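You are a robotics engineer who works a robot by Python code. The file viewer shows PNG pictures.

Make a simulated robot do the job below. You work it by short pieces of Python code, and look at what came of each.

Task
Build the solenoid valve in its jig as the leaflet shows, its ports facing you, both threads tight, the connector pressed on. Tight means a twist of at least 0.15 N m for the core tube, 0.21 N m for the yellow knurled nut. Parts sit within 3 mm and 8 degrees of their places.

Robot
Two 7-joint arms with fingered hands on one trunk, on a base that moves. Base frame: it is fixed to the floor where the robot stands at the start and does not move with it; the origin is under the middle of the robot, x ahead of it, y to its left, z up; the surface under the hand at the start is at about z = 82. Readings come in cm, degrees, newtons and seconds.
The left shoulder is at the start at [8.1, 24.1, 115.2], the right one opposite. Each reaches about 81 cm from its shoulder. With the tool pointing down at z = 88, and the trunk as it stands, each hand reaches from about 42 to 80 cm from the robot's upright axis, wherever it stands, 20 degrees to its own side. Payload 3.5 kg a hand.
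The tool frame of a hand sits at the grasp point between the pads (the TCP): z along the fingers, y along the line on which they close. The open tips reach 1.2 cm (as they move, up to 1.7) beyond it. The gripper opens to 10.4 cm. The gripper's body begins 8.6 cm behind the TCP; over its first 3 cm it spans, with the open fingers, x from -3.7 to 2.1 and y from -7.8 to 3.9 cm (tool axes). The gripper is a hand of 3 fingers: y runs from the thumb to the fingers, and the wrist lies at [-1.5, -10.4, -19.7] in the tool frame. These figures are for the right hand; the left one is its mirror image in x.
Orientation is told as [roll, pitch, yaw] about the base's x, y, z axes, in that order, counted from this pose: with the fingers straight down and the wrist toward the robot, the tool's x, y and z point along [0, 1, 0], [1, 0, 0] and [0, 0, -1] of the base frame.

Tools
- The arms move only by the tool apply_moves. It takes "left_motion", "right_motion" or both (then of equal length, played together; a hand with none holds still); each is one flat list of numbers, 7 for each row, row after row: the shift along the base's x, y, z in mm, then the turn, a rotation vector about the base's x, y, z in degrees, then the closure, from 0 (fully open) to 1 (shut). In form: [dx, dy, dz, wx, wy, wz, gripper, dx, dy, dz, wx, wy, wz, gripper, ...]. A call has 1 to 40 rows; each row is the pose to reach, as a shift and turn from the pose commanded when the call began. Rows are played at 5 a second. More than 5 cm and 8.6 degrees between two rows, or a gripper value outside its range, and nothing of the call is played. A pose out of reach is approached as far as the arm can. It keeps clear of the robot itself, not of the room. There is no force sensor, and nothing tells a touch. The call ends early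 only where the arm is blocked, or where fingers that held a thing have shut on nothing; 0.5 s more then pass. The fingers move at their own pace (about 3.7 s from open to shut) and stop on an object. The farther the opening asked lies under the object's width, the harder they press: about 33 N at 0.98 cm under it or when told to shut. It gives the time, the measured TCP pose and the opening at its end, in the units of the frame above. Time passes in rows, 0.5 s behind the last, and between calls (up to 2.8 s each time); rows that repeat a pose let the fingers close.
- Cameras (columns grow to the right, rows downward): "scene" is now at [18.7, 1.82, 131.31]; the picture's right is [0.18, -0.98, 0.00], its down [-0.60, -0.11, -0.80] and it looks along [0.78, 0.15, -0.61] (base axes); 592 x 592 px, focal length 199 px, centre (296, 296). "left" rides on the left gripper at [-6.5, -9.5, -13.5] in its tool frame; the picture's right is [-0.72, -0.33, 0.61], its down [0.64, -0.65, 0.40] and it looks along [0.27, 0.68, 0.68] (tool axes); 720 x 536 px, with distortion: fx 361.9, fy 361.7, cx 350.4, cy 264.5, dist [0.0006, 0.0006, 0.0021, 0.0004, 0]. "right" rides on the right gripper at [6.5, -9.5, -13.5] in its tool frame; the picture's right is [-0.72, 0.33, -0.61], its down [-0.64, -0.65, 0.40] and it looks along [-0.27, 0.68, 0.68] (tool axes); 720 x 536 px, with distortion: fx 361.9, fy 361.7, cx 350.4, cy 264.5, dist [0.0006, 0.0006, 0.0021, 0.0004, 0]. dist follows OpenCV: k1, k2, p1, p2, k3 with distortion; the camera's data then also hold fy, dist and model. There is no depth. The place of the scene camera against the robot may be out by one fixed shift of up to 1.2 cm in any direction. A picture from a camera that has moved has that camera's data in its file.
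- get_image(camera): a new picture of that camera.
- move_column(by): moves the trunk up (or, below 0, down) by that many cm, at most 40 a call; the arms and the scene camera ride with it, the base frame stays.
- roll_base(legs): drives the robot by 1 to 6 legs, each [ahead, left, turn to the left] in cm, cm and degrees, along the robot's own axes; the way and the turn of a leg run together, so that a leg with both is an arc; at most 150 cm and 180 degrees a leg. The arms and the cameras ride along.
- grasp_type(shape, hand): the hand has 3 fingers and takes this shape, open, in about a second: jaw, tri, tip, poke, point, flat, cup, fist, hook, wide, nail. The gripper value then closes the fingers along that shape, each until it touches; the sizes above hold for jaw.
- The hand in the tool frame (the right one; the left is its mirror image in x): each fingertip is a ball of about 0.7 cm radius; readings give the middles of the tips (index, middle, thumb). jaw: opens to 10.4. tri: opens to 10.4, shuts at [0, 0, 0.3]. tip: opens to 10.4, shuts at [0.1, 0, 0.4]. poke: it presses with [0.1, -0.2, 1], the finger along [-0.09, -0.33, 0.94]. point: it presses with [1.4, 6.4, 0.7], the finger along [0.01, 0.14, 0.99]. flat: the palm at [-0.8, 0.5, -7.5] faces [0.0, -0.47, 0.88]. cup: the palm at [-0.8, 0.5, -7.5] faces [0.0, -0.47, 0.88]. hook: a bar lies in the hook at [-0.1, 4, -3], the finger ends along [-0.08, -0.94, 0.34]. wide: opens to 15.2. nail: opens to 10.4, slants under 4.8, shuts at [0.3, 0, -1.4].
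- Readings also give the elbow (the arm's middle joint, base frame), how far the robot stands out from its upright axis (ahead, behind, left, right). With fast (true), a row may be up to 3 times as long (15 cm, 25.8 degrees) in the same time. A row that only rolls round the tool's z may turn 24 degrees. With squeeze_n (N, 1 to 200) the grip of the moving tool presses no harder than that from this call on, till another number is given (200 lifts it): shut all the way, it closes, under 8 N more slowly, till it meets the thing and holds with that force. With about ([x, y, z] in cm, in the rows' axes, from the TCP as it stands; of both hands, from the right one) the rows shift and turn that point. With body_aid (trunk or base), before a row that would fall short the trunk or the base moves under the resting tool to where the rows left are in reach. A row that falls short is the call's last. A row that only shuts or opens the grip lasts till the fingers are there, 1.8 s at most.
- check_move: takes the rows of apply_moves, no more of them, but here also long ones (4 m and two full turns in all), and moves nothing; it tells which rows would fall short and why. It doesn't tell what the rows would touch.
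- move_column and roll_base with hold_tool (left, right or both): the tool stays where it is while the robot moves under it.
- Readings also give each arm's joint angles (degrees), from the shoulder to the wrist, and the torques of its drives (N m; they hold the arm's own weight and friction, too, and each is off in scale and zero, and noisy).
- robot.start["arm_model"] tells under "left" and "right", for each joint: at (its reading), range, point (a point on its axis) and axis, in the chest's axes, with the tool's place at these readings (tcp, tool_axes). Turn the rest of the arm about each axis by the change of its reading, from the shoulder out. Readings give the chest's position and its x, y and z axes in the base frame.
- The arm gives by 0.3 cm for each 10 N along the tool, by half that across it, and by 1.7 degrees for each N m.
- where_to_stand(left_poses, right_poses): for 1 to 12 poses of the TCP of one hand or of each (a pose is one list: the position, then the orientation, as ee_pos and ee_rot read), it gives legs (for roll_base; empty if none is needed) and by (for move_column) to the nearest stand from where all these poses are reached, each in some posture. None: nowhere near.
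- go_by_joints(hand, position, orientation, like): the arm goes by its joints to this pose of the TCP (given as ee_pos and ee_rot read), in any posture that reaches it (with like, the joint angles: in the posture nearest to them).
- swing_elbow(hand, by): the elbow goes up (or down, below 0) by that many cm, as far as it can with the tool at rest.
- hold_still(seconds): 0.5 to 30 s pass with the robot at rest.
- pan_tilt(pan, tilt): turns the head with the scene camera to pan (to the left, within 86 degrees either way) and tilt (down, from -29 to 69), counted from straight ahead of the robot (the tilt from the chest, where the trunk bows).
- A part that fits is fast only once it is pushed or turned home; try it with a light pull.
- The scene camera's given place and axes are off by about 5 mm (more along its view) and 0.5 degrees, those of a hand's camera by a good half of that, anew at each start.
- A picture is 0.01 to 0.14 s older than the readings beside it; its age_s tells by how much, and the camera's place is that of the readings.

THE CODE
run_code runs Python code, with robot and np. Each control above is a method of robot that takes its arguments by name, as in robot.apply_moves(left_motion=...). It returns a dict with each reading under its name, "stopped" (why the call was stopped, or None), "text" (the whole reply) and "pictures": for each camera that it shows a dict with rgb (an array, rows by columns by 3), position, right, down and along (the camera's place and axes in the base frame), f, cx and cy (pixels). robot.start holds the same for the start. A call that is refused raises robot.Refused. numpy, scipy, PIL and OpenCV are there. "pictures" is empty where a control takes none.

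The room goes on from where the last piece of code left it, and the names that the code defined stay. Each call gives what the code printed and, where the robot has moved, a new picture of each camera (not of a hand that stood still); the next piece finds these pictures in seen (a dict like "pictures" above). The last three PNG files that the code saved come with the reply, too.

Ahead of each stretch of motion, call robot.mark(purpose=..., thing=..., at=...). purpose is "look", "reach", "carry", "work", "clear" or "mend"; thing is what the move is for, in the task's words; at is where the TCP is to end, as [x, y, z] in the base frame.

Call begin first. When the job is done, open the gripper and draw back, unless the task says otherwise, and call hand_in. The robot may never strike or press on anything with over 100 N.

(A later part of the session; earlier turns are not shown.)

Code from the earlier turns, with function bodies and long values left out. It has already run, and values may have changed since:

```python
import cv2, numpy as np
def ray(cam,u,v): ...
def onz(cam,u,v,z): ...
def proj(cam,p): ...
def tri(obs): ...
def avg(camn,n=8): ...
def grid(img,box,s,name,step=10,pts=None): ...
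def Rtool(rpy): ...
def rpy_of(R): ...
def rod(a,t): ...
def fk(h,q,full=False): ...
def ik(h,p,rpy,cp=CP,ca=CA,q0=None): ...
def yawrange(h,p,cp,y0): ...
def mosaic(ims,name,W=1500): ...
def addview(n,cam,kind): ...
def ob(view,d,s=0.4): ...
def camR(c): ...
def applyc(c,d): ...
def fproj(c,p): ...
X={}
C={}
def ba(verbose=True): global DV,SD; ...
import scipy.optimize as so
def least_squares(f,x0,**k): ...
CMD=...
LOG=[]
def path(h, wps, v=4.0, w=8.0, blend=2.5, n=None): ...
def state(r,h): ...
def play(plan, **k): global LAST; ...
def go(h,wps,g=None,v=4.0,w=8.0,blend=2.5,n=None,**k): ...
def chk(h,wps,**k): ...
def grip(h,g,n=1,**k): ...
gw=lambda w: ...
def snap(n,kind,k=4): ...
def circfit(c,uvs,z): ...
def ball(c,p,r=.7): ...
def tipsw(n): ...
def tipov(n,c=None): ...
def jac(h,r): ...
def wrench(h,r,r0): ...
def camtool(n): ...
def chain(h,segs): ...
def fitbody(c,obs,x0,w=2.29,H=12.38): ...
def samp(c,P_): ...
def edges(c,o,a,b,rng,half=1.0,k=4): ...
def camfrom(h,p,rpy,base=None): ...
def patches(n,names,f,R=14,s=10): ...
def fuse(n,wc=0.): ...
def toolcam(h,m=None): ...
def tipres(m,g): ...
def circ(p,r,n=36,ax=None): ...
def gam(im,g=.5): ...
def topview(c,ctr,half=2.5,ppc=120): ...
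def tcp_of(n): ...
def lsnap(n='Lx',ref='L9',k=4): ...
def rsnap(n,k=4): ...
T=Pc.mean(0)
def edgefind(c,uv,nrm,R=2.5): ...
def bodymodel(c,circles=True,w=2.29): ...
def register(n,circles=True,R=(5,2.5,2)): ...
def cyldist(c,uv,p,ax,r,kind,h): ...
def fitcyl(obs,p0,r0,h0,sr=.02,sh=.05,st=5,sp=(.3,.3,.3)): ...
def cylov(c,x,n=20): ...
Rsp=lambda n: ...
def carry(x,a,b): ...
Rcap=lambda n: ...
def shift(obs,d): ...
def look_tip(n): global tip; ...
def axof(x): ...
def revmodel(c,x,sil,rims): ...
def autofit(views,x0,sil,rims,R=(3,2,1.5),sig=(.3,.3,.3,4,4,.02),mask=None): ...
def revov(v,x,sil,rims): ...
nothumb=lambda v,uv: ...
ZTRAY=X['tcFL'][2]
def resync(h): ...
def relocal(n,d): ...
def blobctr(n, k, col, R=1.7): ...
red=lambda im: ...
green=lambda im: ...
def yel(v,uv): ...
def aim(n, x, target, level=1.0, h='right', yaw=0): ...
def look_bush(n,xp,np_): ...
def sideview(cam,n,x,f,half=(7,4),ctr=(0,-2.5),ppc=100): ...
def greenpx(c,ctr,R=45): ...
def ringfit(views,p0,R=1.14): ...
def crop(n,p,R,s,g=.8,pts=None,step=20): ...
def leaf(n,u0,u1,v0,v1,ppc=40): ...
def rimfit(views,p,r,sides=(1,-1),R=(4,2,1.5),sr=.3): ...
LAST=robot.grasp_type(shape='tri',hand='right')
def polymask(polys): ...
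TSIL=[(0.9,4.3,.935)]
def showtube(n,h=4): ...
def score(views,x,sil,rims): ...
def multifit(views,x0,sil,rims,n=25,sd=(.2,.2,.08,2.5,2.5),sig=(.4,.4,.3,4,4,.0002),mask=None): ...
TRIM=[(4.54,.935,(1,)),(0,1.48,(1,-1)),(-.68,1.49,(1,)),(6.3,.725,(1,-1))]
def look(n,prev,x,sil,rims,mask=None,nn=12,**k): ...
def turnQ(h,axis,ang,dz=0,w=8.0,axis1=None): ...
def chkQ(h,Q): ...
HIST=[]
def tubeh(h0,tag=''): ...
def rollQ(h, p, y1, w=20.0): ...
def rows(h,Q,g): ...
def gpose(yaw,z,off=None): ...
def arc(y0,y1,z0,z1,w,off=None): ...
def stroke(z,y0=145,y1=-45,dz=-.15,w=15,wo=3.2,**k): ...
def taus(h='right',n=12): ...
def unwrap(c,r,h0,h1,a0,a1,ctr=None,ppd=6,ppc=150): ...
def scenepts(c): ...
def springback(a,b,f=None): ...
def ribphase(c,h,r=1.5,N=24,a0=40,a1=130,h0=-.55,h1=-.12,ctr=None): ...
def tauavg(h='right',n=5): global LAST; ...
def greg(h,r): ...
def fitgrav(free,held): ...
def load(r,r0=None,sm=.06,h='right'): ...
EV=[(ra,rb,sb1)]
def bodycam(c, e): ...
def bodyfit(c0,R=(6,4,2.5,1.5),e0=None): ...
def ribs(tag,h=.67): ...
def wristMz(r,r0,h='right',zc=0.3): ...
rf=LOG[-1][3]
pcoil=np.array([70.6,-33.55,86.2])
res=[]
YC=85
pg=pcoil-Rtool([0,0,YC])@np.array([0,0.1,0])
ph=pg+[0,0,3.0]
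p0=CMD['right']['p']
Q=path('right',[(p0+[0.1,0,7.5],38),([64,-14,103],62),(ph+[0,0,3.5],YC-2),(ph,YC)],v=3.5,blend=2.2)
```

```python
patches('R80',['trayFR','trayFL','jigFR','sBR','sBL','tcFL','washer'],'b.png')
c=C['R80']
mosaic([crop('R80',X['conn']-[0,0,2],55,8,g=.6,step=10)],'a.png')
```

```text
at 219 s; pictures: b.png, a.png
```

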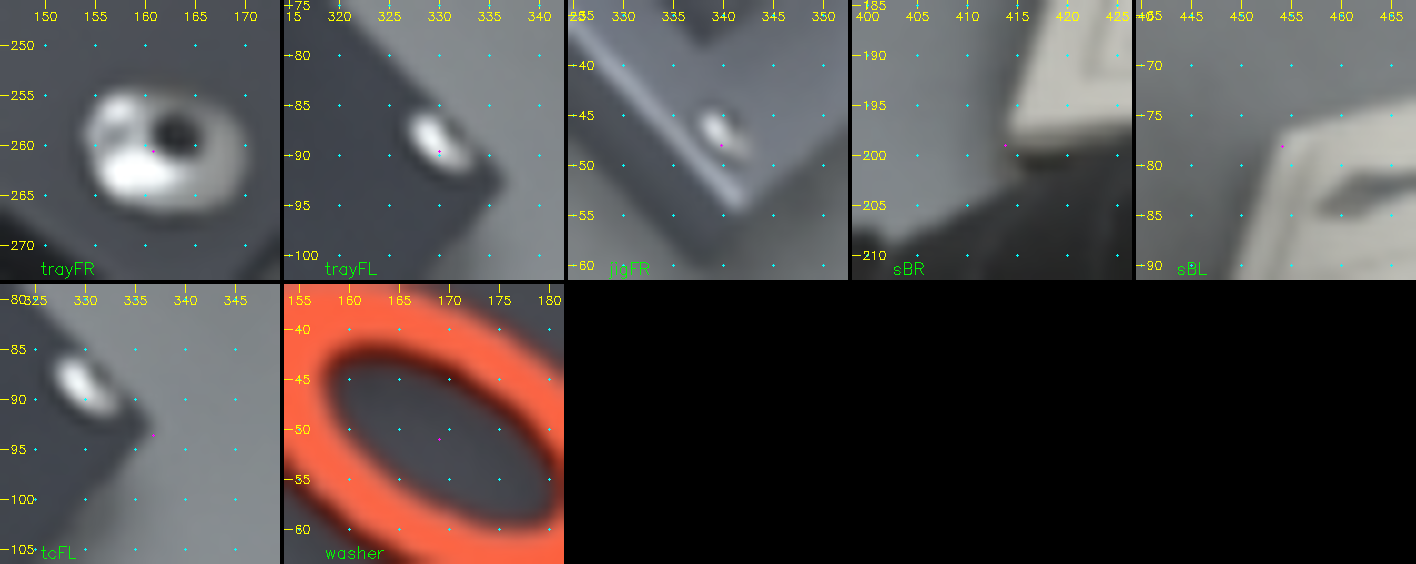

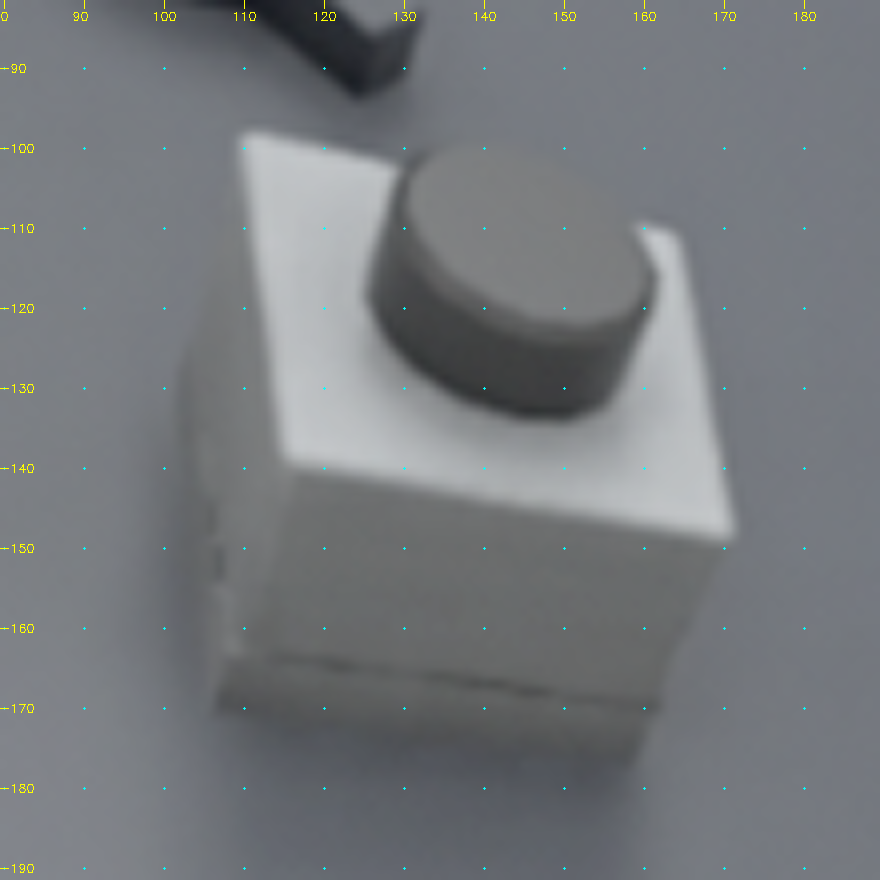

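```python
relocal('R80',{'trayFR':(161.9,260.5),'trayFL':(330.2,88.7),'jigFR':(340.2,46.9),'sBR':(414.2,198.3),'sBL':(454.0,77.0),'tcFL':(337.1,92.8),'washer':blobctr('R80','washer',red)})
c=C['R80']
def sq(c,uvs,z):
    P=np.array([onz(c,u,v,z) for u,v in uvs]);d=np.diff(np.vstack([P,P[:1]]) if len(P)==4 else P,axis=0)
    print('z',z,'ctr',P.mean(0),'len',np.linalg.norm(d,axis=1),'az',np.degrees(np.arctan2(d[:,1],d[:,0])));return P
for z in (85.5,85.6,85.7): Pc=sq(c,[(114.6,139.3),(171.6,149.2),(164.7,110.2),(109.2,97.3)],z);print(Pc[:2])
print(sq(c,[(106.3,170),(158.8,177.3)],ZTRAY))
C['Lx']={**C['L9'],'rgb':C['Lx']['rgb']}
xb=rimfit(['R80'],X['coil'],1.0,R=(3,1.5));xo=rimfit(['R80','R57'],X['coil'],2.15,R=(3,1.5))
CSIL=[(-3.7,-.2,2.17)];CRIM=[(0,2.17,(1,-1)),(0,.99,(1,-1)),(-4.5,2.17,(1,))]
xc=autofit(['R80','R57','R54'],np.r_[X['coil'],0,0,0],CSIL,CRIM,sig=(.3,.3,.3,.001,.001,.02));print(xc)
for uv in ((244.5,389.3),(256.6,401.4)):
    q=onz(c,*uv,82.3)-xc[:3];print('notch',np.hypot(*q[:2]),np.degrees(np.arctan2(q[1],q[0])))
sq(c,[(342,335.9),(354.5,336),(361,372.6)],84.55);sq(c,[(344.8,343.6),(354.6,343.6),(358.1,363.5),(345.4,364.2)],85.0)
mosaic([crop('R80',pcoil+[.7,.5,-1.5],80,5,g=.6,pts=revov('R80',xc,CSIL,CRIM)),gam(topview(c,[73,-32,84.8],3,120),.6)],'a.png',W=1600)
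```

```text
relocal [-0.04  0.   -0.02 -0.08 -0.02  0.05] [-0.02 -0.33  0.17  0.31 -0.12  0.49  0.07  0.15  0.31  0.43  0.06  0.28
 -0.38 -0.51]
z 85.5 ctr [ 56.64 -27.37  85.5 ] len [2.71 2.74 2.72 2.72] az [  41.7   131.16 -137.72  -48.66]
[[ 56.53 -29.29  85.5 ]
 [ 58.55 -27.49  85.5 ]]
z 85.6 ctr [ 56.68 -27.46  85.6 ] len [2.69 2.73 2.7  2.7 ] az [  41.7   131.16 -137.72  -48.66]
[[ 56.57 -29.37  85.6 ]
 [ 58.58 -27.58  85.6 ]]
z 85.7 ctr [ 56.72 -27.54  85.7 ] len [2.67 2.71 2.68 2.68] az [  41.7   131.16 -137.72  -48.66]
[[ 56.61 -29.45  85.7 ]
 [ 58.61 -27.67  85.7 ]]
z 82.66635523175745 ctr [ 57.52 -28.32  82.67] len [2.69] az [40.35]
[[ 56.49 -29.2   82.67]
 [ 58.54 -27.45  82.67]]
[70.602, -33.652, 86.767] r 0.950 med 0.05
[70.567, -33.676, 86.715] r 2.178 med 0.14
base-T [13.566, -42.449, -8.928] lean [0. 0.] dr 0.039 n {'R80': 104, 'R57': 88, 'R54': 45} inl 150 med 0.41
[ 70.67 -33.61  86.55   0.     0.     0.04]
notch 2.369811555529358 -118.11282059110191
notch 2.344469756487168 -93.73888302711707
z 84.55 ctr [ 74.21 -30.83  84.55] len [1.07 2.39] az [ 31.73 -57.65]
z 85.0 ctr [ 73.94 -31.54  85.  ] len [0.81 1.27 1.03 1.29] az [  31.32  -57.68 -148.25  112.46]
at 219 s; pictures: a.png
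```

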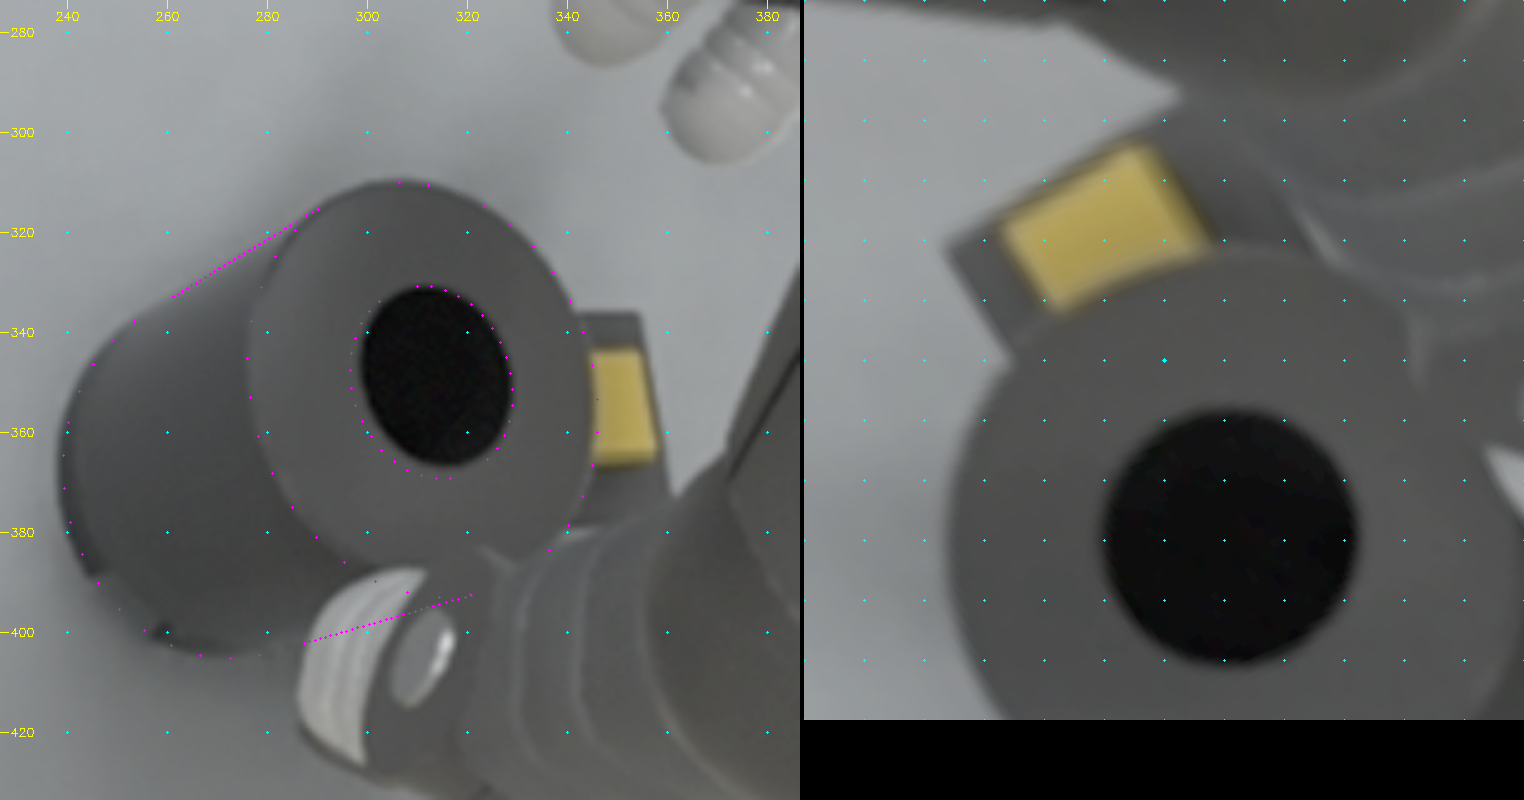

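```python
COIL0=np.array([70.60,-33.66,86.73]);CONN0=np.array([56.64,-27.37,85.5]);CONNAZ=41.6
p_,R_=tcp_of('R80');tgt=np.r_[COIL0[:2],86.05]-R_@np.array([-0.02,0.05,0]);print(tgt-p_)
p=CMD['right']['p']+(tgt-p_)*[.7,.7,1]+[0,0,.05]
go('right',[(p,None)],v=1.0)
rsnap('R81');r0=LAST
grip('right',1.0,squeeze_n=14)
c=rsnap('R82')
CSIL=[(-3.7,-.2,2.19)];CRIM=[(0,2.18,(1,-1)),(0,.955,(1,-1)),(-4.45,2.23,(1,))]
for n in ('R80','R81','R82'):
    xc=autofit([n],np.r_[COIL0,0,0,0],CSIL,CRIM,sig=(.3,.3,.003,.001,.001,.0002));p_,R_=tcp_of(n);print(xc,'in tool',R_.T@(xc[:3]-p_))
mosaic([crop(n,pcoil+[.7,.5,-1.5],85,4,g=.6,pts=revov(n,xc,CSIL,CRIM)) for n in ('R81','R82')],'a.png',W=1600)
```

```text
[ 0.07 -0.08 -3.22]
right t 220.6 cmd [ 70.64 -33.71  86.03] [ 0.  0. 85.] err [-0.03  0.07  0.05] [-0.3  0.   0.1] w 5.9 stopped None
   tips [[0.85, 3.72, 0.42], [-0.96, 3.72, 0.39], [0.02, -3.84, 0.31]] q [89.5, 34.3, -88.8, 28.9, 127.4, -82.3, -96.5] tau [13.15, 1.12, 3.1, 1.29, 0.52, -0.15, -0.21] chest [ 16.08   0.06 115.47]
right t 222.2 cmd [ 70.64 -33.71  86.03] [ 0.  0. 85.] err [-0.04  0.05 -0.  ] [-0.3  0.   0.1] w 3.72 stopped None
   tips [[0.91, 2.54, 0.4], [-0.92, 2.48, 0.26], [0.02, -2.55, 0.25]] q [89.5, 34.3, -88.8, 28.9, 127.4, -82.3, -96.6] tau [13.51, 1.14, 3.23, 1.49, 0.7, -0.05, -0.21] chest [ 16.1    0.05 115.46]
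base-T [13.52, -42.491, -8.753] lean [-0.  0.] dr -0.000 n {'R80': 120} inl 72 med 0.44
[ 70.62 -33.66  86.73  -0.     0.    -0.  ] in tool [-0.11 -0.02  2.54]
base-T [13.548, -42.49, -8.754] lean [-0.  0.] dr -0.000 n {'R81': 107} inl 62 med 0.42
[ 70.65 -33.65  86.73  -0.     0.    -0.  ] in tool [ 0.07  0.   -0.65]
base-T [13.546, -42.511, -8.753] lean [-0.  0.] dr -0.000 n {'R82': 104} inl 61 med 0.47
[ 70.65 -33.68  86.73  -0.     0.    -0.  ] in tool [ 0.07  0.   -0.7 ]
at 222 s; pictures: scene, right, a.png
```

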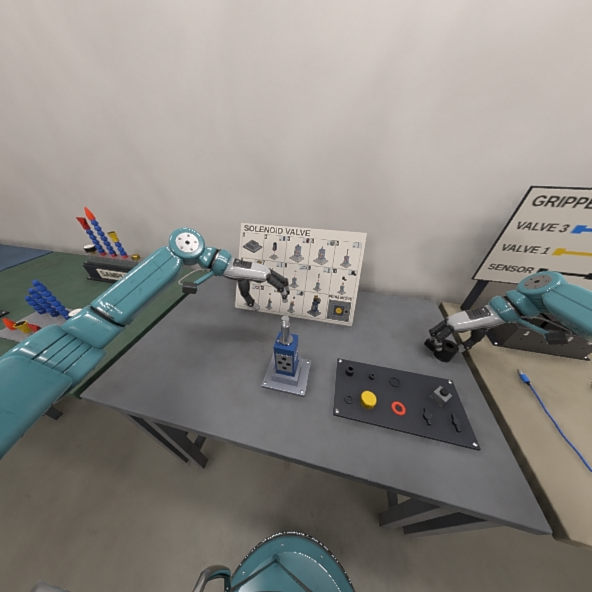

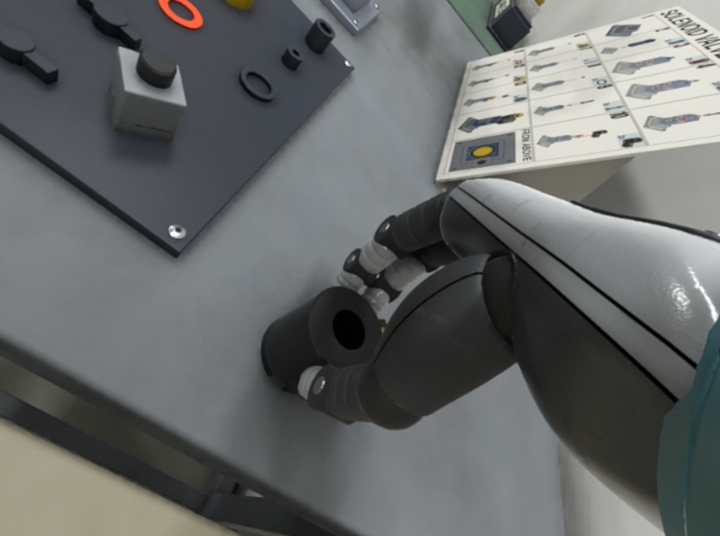

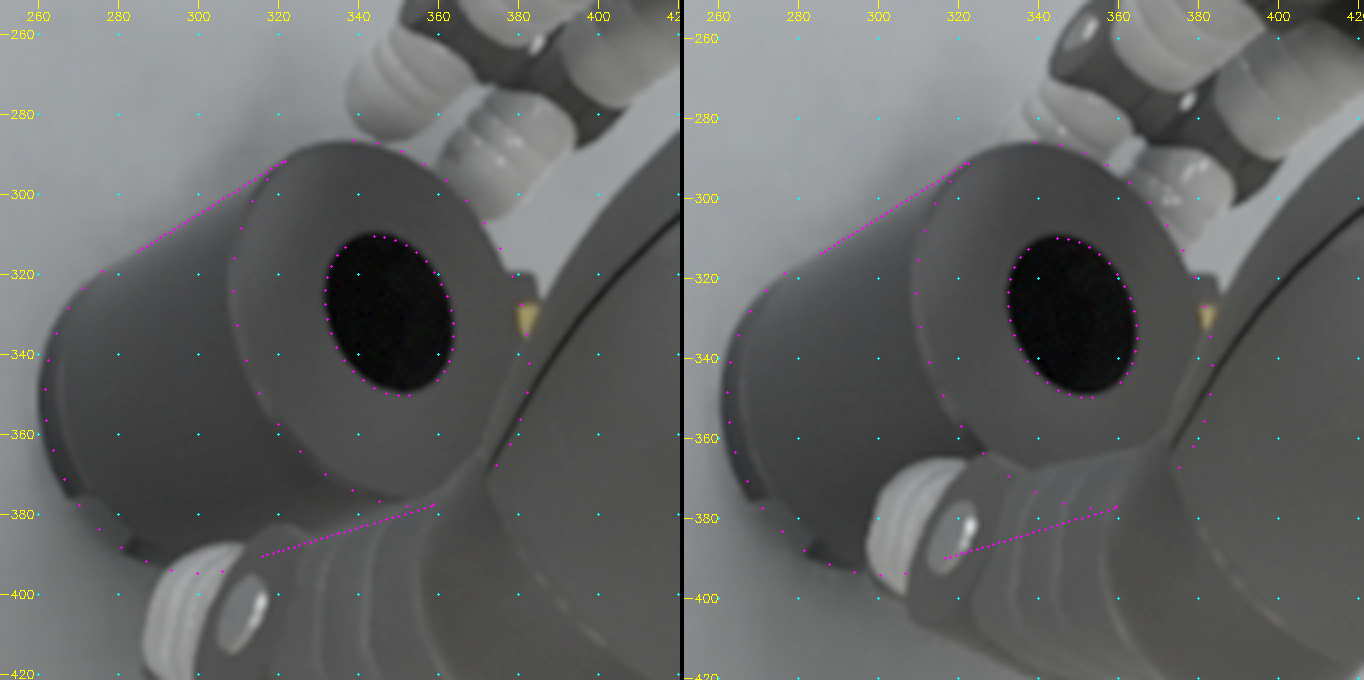

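```python
ct_tool=np.array([0.05,0.0,-0.7]);YJ=-39.7
pg=T+[0,0.05,12.3]-Rtool([0,0,YJ])@ct_tool
robot.mark(purpose='carry',thing='coil',at=(pg-[0,0,7.15]).tolist())
p0=CMD['right']['p'];way=[(p0+[-1,2,11],76),([60,-8,108.6],5),(pg+[0,-.3,1.2],YJ+3),(pg,YJ)]
if chkQ('right',path('right',[(p0+[0,0,2],None)]+way+[(pg-[0,0,7.2],None)],v=3.5,w=7.5,blend=3)):
    go('right',[(p0+[0,0,2],None)],n=3)
    rsnap('R83');x1=autofit(['R83'],carry(xc,'R82','R83'),CSIL,CRIM,sig=(.3,.3,.1,3,3,.0002));p_,R_=tcp_of('R83');d=R_.T@(x1[:3]-p_);print('in tool',d);load(LAST)
    if np.linalg.norm(d-ct_tool)<.35 and np.hypot(*x1[3:5])<5:
        go('right',way,v=3.2,w=7,blend=3)
        c=rsnap('R84');lsnap();x0=carry(x1,'R83','R84');print(x0[:3]-T,x0[3:])
        mosaic([crop('R84',T+[0,0,6],110,3.5,g=.6,step=50,pts=revov('R84',x0,CSIL,CRIM)),grid(gam(C['Lx']['rgb'],.7),(350,0,620,240),3,None,50,pts=revov('Lx',x0,CSIL,CRIM))],'a.png',W=1620)
```

```text
every row is in reach
right t 223.2 cmd [ 70.64 -33.71  88.03] [ 0.  0. 85.] err [-0.06 -0.09  0.1 ] [-0.3  0.   0.1] w 3.67 stopped None
   tips [[0.91, 2.54, 0.4], [-0.85, 2.51, 0.33], [0.09, -2.71, 0.24]] q [91.5, 36.6, -88.4, 33.4, 126.4, -82.8, -93.4] tau [15.04, 0.85, 4.38, 1.36, 0.83, -0.11, -0.24] chest [ 16.11   0.05 115.46]
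base-T [13.442, -42.676, -6.686] lean [2.87 2.27] dr -0.000 n {'R83': 98} inl 84 med 0.20
in tool [ 0.04 -0.01 -0.7 ]
dtau [ 1.87 -0.55  1.06 -0.14  0.38 -0.15 -0.04] hand exerts [0.065, 0.202, 3.668, -0.011, 0.022, 0.113] sd [0.34 0.25 0.33 0.05 0.06 0.05]
right t 227.8 cmd [ 57.07   8.85 107.08] [  0.    0.  -39.7] err [-0.06 -0.09  0.17] [ 0.  -0.1  0. ] w 3.64 stopped None
   tips [[0.91, 2.54, 0.4], [-0.85, 2.51, 0.33], [0.09, -2.71, 0.24]] q [128.5, -15.6, -97.8, 73.1, 90.1, -105.0, 122.1] tau [11.13, 4.27, 4.16, -1.17, -0.71, -0.47, -0.11] chest [ 16.19  -0.02 115.61]
[-0.09 -0.02 12.44] [-0.07 -3.82 -0.  ]
at 228 s; pictures: scene, right, a.png
```

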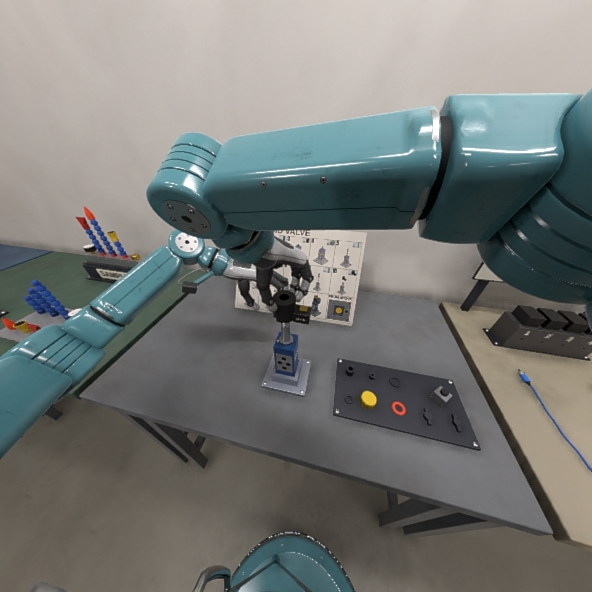

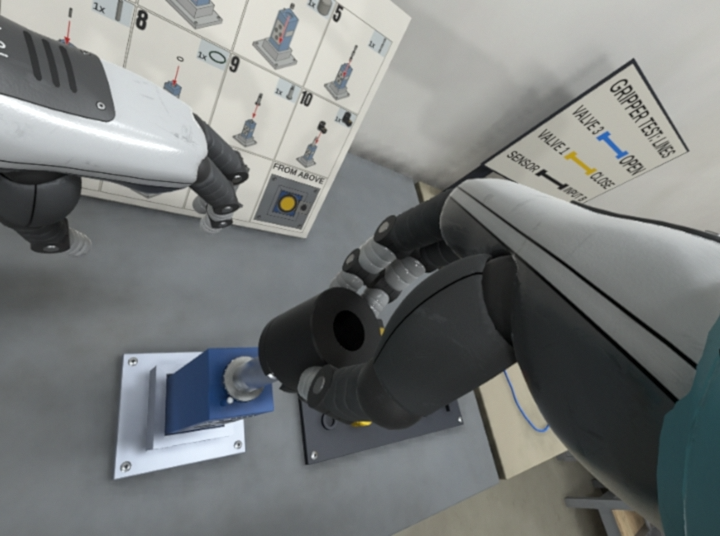

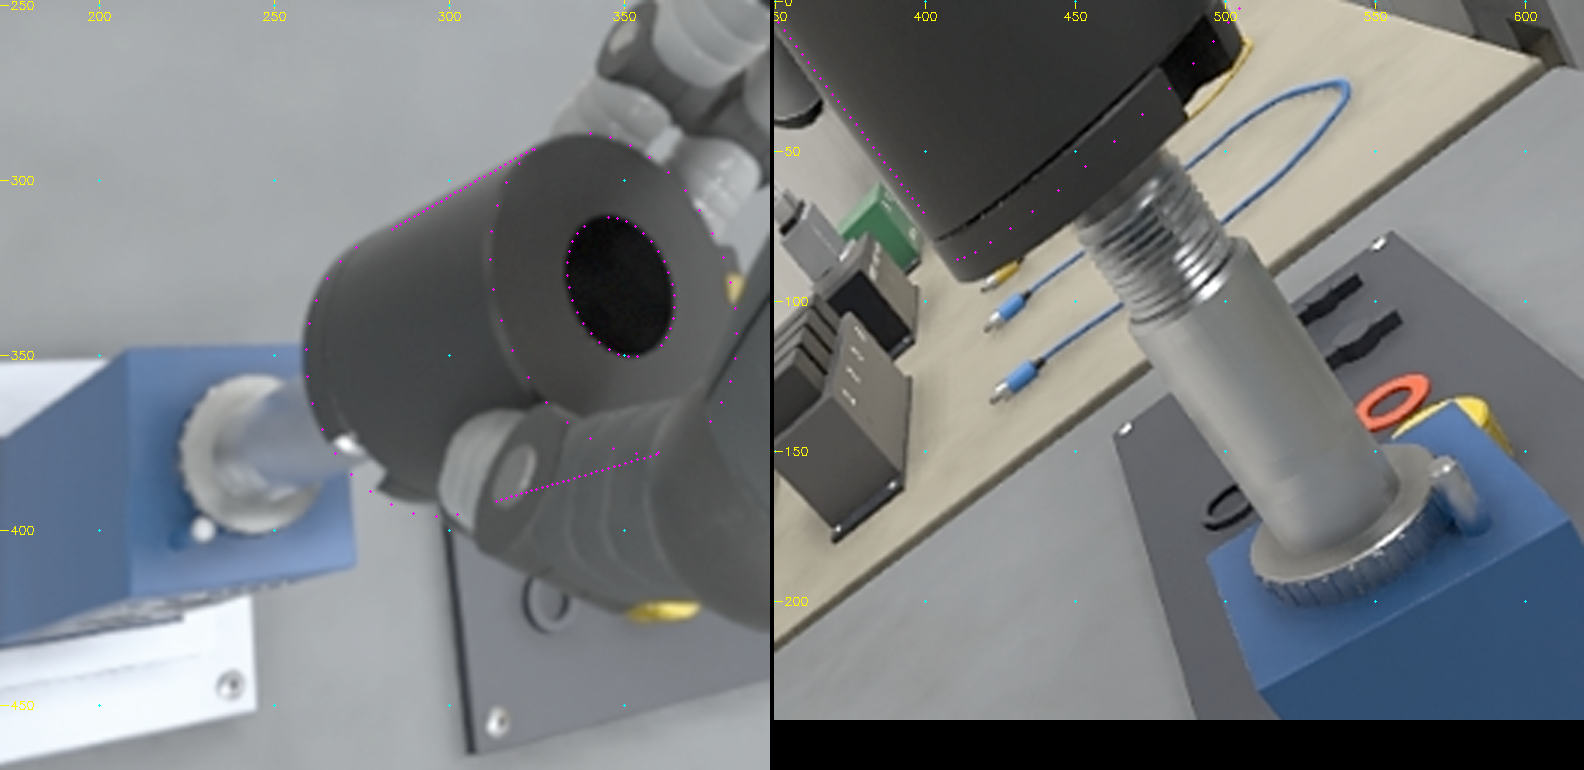

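```python
XT=np.r_[T+[0,0,.67],0,0,0]
def reg2(n,extra=None,R=(4,2.5,1.5),base=None,mask=None):
    c0=C[n] if base is None else {**base,'rgb':C[n]['rgb']};e=np.zeros(6);Pp,Tg=bodymodel(c0,False);k=Pp[:,2]>T[2]-7;Pp,Tg=Pp[k],Tg[k];isb=np.ones(len(Pp),bool)
    for x,sil,rims in (extra or []):
        a,b=revmodel(c0,x,sil,rims);Pp=np.vstack([Pp,a]);Tg=np.vstack([Tg,b]);isb=np.r_[isb,np.zeros(len(a),bool)]
    for R_ in R:
        c=bodycam(c0,e);uv=fproj(c,Pp);t=fproj(c,Pp+.01*Tg)-uv;t/=np.linalg.norm(t,axis=1)[:,None];nr=t[:,::-1]*[1,-1]
        s,g,A,B_=edgefind(c,uv,nr,R_);blue=lambda A:(A[:,2]>A[:,0]*1.3)&(A[:,2]>A[:,1]*1.12)
        ok=(g>3)&(blue(A)|blue(B_)|~isb);tgt=uv+nr*s[:,None]
        if mask is not None: ok&=mask(n,uv)
        f=lambda e:np.r_[((fproj(bodycam(c0,e),Pp[ok])-tgt[ok])*nr[ok]).sum(1)/.5,e/[.1,.1,.06,.05,.05,1]]
        o=so.least_squares(lambda e:(lambda r:np.r_[np.sign(r[:-6])*max(1,R_-1.5)*np.sqrt(np.log1p((r[:-6]/max(1,R_-1.5))**2)),r[-6:]])(f(e)),e);e=o.x
    r=f(e)[:-6]*.5;C[n]=bodycam(c0,e);print(n,'body seen at',e,'n',ok.sum(),'inl',(abs(r)<.6).sum(),'med %.2f'%np.median(abs(r)));return e
fuse('R84');eR=reg2('R84',[(XT,[(1.5,3,.935)],[(0,1.48,(1,))])])
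eL=reg2('Lx',[(XT,TSIL,TRIM[:2])],base=C['L9'])
CSIL=[(-3.7,-.2,2.2)];CRIM=[(0,2.2,(1,-1)),(0,.955,(1,-1)),(-4.5,2.2,(1,))]
mkc=polymask({'R':[[(294,392),(298,372),(308,363),(330,362),(340,366),(372,360),(378,315),(450,300),(400,420),(315,410)],[(264,372),(280,372),(282,392),(272,392)]],'L':[[(474,20),(494,0),(510,16),(488,45)]]})
xc=multifit(['R84','Lx'],carry(x1,'R83','R84'),CSIL,CRIM,n=10,mask=mkc,sd=(.1,.1,.1,1.5,1.5));print('bottom',xc[:3]-axof(xc)*4.5-T)
def showcoil(n,h=6): mosaic([crop(n,T+[0,0,h],95,4,g=.6,step=50,pts=revov(n,xc,CSIL,CRIM)),grid(gam(C['Lx']['rgb'],.7),(350,0,620,240),3,None,50,pts=np.vstack([revov('Lx',xc,CSIL,CRIM),revov('Lx',XT,TSIL,TRIM)]))],'a.png',W=1620)
showcoil('R84',8)
```

```text
R84 body seen at [-0.07 -0.05 -0.02 -0.01  0.01 -0.91] n 141 inl 107 med 0.25
Lx body seen at [-0.05  0.16  0.12 -0.03 -0.04 -0.87] n 194 inl 163 med 0.29
score 86.5 [0.036, -0.108, 12.253] [-0.59 -4.98  0.  ]
score 86.4 [0.036, -0.108, 12.257] [-0.57 -5.04  0.  ]
score 86.4 [0.033, -0.102, 12.268] [-0.63 -4.93  0.  ]
bottom [0.08 0.28 7.77]
at 228 s; pictures: a.png
```

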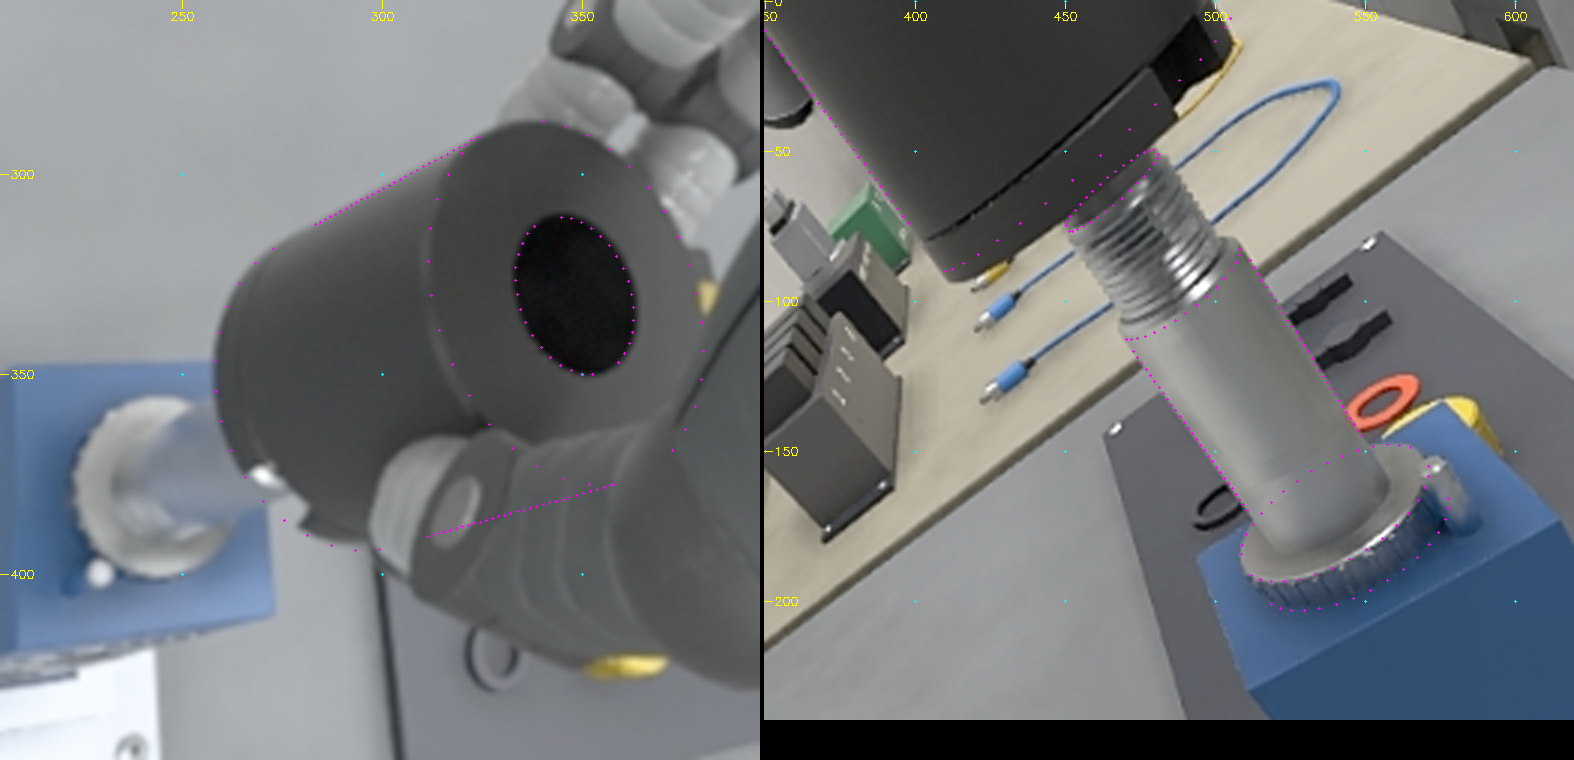

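```python
C['Lx']={**C['L9'],'rgb':C['Lx']['rgb']};fuse('R84')
patches('Lx',['jigFL','jigFR','jigNR','jpFL','jpFR','jpNR','trayFL','trayNL','trayNR','trayFR','tcFL','sBR','jiFL','jiNL','joFL'],'a.png')
patches('R84',['jigFL','jigNL','jigNR','jpFL','jpNL','jpNR','trayNL','trayNR','sBR','g42'],'b.png')
```

```text
at 228 s; pictures: a.png, b.png
```

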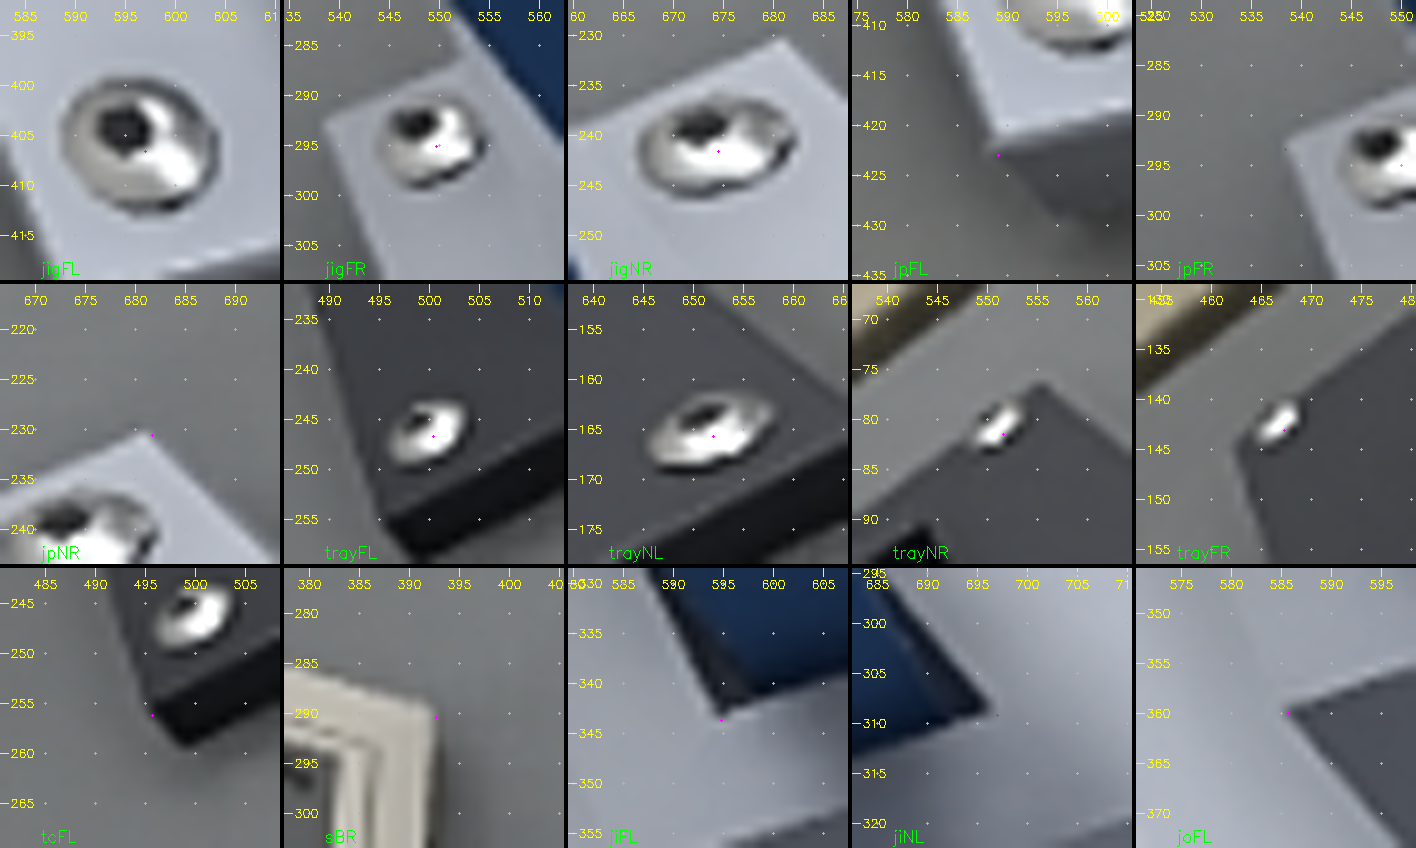

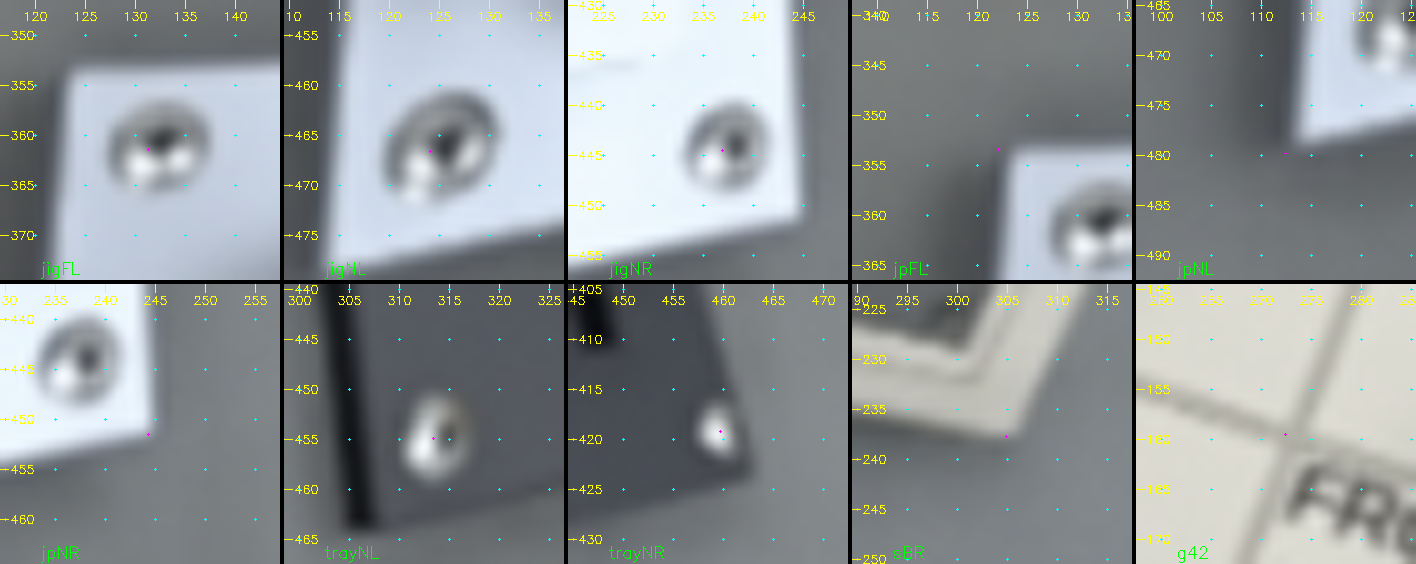

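```python
relocal('Lx',{'jigFL':(596.4,405.9),'jigFR':(549.1,294.6),'jigNR':(674.3,241.1),'jpFL':(588.3,422.4),'jpFR':(538.1,292.8),'jpNR':(681.2,230),'trayFL':(499.8,246.2),'trayNL':(651.7,165.2),'trayNR':(550.9,80.6),'trayFR':(466.8,142.3),'tcFL':(495.3,255.3),'sBR':(392.6,289.6)})
C['LA']=dict(C['Lx'])
relocal('R84',{'jigFL':(132.3,361.1),'jigNL':(125.1,466.2),'jigNR':(237.4,444.1),'jpFL':(123.2,353.2),'jpNL':(113.2,479.5),'jpNR':(244.9,451.5),'trayNL':(313.8,454.7),'trayNR':(459.7,419),'sBR':(305.8,238.1),'g42':(273.2,159.7)})
reg2('R84',[(XT,[(1.5,3,.935)],[(0,1.48,(1,))])]);reg2('Lx',[(XT,TSIL,TRIM[:2])])
def jointfit(groups,shape,s0,ssig,R=(6,3,2,1.5)):
    # groups: list of (views, pose, pose sigma, posefun, mask)
    v=np.r_[np.concatenate([g[1] for g in groups]),s0];v0=v.copy();sg=np.r_[np.concatenate([g[2] for g in groups]),ssig];ns=len(s0)
    def mod(v,i,n): s=v[-ns:];return revmodel(C[n],groups[i][3](v[5*i:5*i+5],s),*shape(s))
    for R_ in R:
        dat=[]
        for i,g in enumerate(groups):
            for n in g[0]:
                c=C[n];Pp,Tg=mod(v,i,n);uv=fproj(c,Pp);t=fproj(c,Pp+.01*Tg)-uv;t/=np.linalg.norm(t,axis=1)[:,None];nr=t[:,::-1]*[1,-1]
                s,gr,A,B_=edgefind(c,uv,nr,R_);ok=(gr>3)&(uv[:,1]>4)&g[4](n,uv);dat.append((i,n,ok,(uv+nr*s[:,None])[ok],nr[ok]))
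        f=lambda v:np.concatenate([((fproj(C[n],mod(v,i,n)[0][ok])-tg)*nr).sum(1)/.4 for i,n,ok,tg,nr in dat]+[(v-v0)/sg])
        o=so.least_squares(f,v,loss='cauchy',f_scale=max(1,R_));v=o.x
    k=0
    for i,n,ok,tg,nr in dat: e=o.fun[k:k+len(tg)]*.4;k+=len(tg);print(n,len(e),(abs(e)<.6).sum(),end='; ')
    return v
shape=lambda s:([(-3.7,-.2,s[1])],[(0,s[1],(1,-1)),(0,s[2],(1,-1)),(-s[0],s[3],(1,))])
PM={'R80':[[(284,420),(287,392),(300,384),(340,378),(365,370),(370,440)],[(339,333),(362,333),(365,382),(339,382)],[(241,384),(252,382),(264,400),(258,406)]],
'R57':[[(520,365),(548,428),(572,462),(600,490),(640,490),(640,365)],[(518,425),(555,425),(555,432),(518,432)]],
'R84':[[(294,392),(298,372),(308,363),(330,362),(340,366),(372,360),(378,315),(450,300),(400,420),(315,410)],[(264,372),(280,372),(282,392),(272,392)]],'Lx':[[(474,20),(494,0),(510,16),(490,42)]]}
def mk2(n,uv):
    ok=np.ones(len(uv),bool)
    for P in PM.get(n,[]): P=np.array(P,np.float32);ok&=np.array([cv2.pointPolygonTest(P,(float(a),float(b)),False)<0 for a,b in uv])
    return ok
v=jointfit([(['R80','R57'],[70.6,-33.66,82.3,0,0],[.3,.3,.03,.001,.001],lambda p,s:np.r_[p[:2],p[2]+s[0],0,0,0],mk2),(['R84','Lx'],xc[:5]-[0,.08,.12,0,0],[.3,.3,.3,3,3],lambda p,s:np.r_[p,0],mk2)],shape,[4.5,2.2,.96,2.2],[.2,.1,.1,.1])
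print();print(v[:3],v[5:8]-T,v[8:10],np.round(v[10:],3).tolist());CS=v[10:];CSIL,CRIM=shape(CS);xc=np.r_[v[5:10],0];print('bottom',xc[:3]-axof(xc)*CS[0]-T)
showcoil('R84',8)
```

```text
relocal [ 0.03  0.02  0.02 -0.05  0.02  0.01] [-0.    0.02  0.15 -0.08 -0.23 -0.24  0.17 -0.09 -0.2  -0.01 -0.01 -0.05
  0.23 -0.04 -0.08 -0.14  0.44  0.28  0.16  0.23 -0.02  0.38 -0.29  0.33]
relocal [-0.04 -0.   -0.04  0.   -0.03 -0.02] [-0.13  0.09 -0.03  0.07  0.1   0.22 -0.18  0.06  0.19 -0.13  0.06 -0.23
  0.06  0.02  0.26  0.22 -0.43 -0.32 -0.17 -0.06]
R84 body seen at [-0.08  0.01 -0.02 -0.01  0.01 -0.88] n 141 inl 104 med 0.23
Lx body seen at [-0.05  0.17  0.07 -0.03 -0.03 -0.84] n 191 inl 163 med 0.24
R80 91 72; R57 54 38; R84 93 83; Lx 37 29; 
[ 70.62 -33.63  81.98] [ 0.06 -0.12 12.26] [-1.14 -3.53] [4.74, 2.166, 0.962, 2.182]
bottom [0.16 0.17 7.53]
at 228 s; pictures: a.png
```

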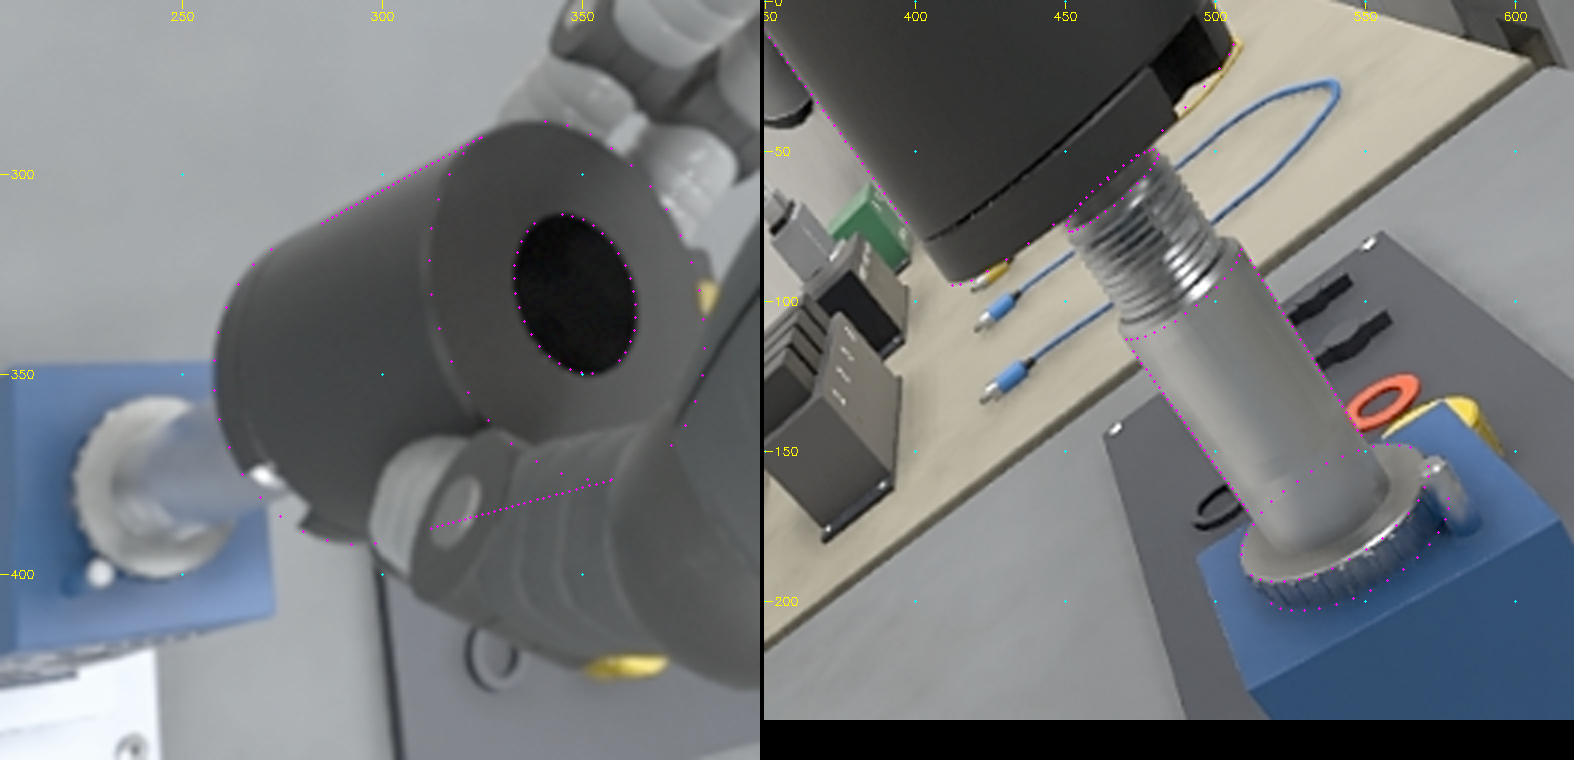

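```python
def azim(n,uv,x,h):
    o_,d=ray(C[n],*uv);ax=axof(x);p=x[:3]+ax*h;q=o_+d*((p-o_)@ax)/(d@ax)-p;return round(float(np.linalg.norm(q)),2),round(float(np.degrees(np.arctan2(q[1],q[0]))),1)
def azcyl(n,uv,x,r):
    o_,d=ray(C[n],*uv);ax=axof(x);w=o_-x[:3];w2=w-ax*(w@ax);d2=d-ax*(d@ax);a,b,c_=d2@d2,w2@d2,w2@w2-r*r;t=(-b-np.sqrt(max(b*b-a*c_,0)))/a;q=w2+d2*t;return round(float((w+d*t)@ax),2),round(float(np.degrees(np.arctan2(q[1],q[0]))),1)
print(azim('R84',(266.8,375.8),xc,-CS[0]),azim('R84',(278.8,387.5),xc,-CS[0]),azcyl('Lx',(486.8,38.8),xc,2.18),azcyl('Lx',(477.5,22.5),xc,2.18),'pin',azim('R84',(229.6,399.8),XT,.63),azim('Lx',(572,155.5),XT,.63))
pc,o=aim('R84',xc,T+[0,0,5.75+CS[0]]);print(pc,o)
p0=CMD['right']['p'];r0=LAST
Q,ns=chain('right',[([(np.r_[pc[:2],p0[2]-.2],o)],dict(n=2)),([(pc,o)],dict(v=.6))])
play({'right':(Q,None)})
def lookc(n,prev,x):
    rsnap(n);lsnap(ref='LA');x0=carry(x,prev,n);top=min(x0[2]-CS[0]-T[2]-.67-1.2,4.3)
    reg2(n,[(XT,[],[(0,1.48,(1,))])] if top>1 else None);reg2('Lx',[(XT,[(.9,top,.935)] if top>1 else [],[(0,1.48,(1,))])] if top>-.5 else None)
    x0=carry(x,prev,n);print('carried',x0[:3]-T,x0[3:5]);PM[n]=PM['R84'];PM['Lx']=[]
    x=multifit([n,'Lx'],x0,CSIL,CRIM,n=8,mask=mk2,sd=(.08,.08,.08,1,1));print('bottom',x[:3]-axof(x)*CS[0]-T);load(LAST);return x
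xc=lookc('R85','R84',xc);showcoil('R85',7)
```

```text
(2.13, 122.9) (2.14, 147.5) (-4.76, 120.3) (-4.13, 120.7) pin (1.98, 132.5) (2.02, 131.4)
[ 57.     8.94 105.31] [ -3.44  -1.37 -39.66]
right t 229.2 cmd [ 57.     8.94 105.31] [ -3.44  -1.37 -39.66] err [0.04 0.08 0.08] [0.14 0.07 0.06] w 3.64 stopped None
   tips [[0.91, 2.54, 0.4], [-0.85, 2.51, 0.33], [0.09, -2.71, 0.24]] q [124.1, -18.3, -97.3, 69.8, 86.4, -108.6, 120.1] tau [11.42, 4.66, 4.24, -0.92, -0.86, -0.32, -0.25] chest [ 16.16  -0.01 115.65]
R85 body seen at [-0.01  0.03  0.   -0.   -0.01 -0.72] n 110 inl 81 med 0.22
Lx body seen at [-0.04  0.13  0.04 -0.04 -0.03 -0.8 ] n 164 inl 149 med 0.28
carried [ 0.05  0.01 10.42] [ 0.   -0.06]
score 115.2 [0.046, 0.028, 10.439] [-0.23 -0.17  0.  ]
score 115.0 [0.045, 0.03, 10.442] [-0.25 -0.12  0.  ]
score 114.4 [0.044, 0.029, 10.441] [-0.26 -0.14  0.  ]
bottom [0.06 0.04 5.7 ]
dtau [ 0.66  0.64  0.5  -0.57 -0.3  -0.18 -0.07] hand exerts [0.54, -0.44, 2.553, 0.011, 0.052, 0.079] sd [0.3  0.34 0.39 0.06 0.05 0.05]
at 229 s; pictures: scene, right, a.png
```

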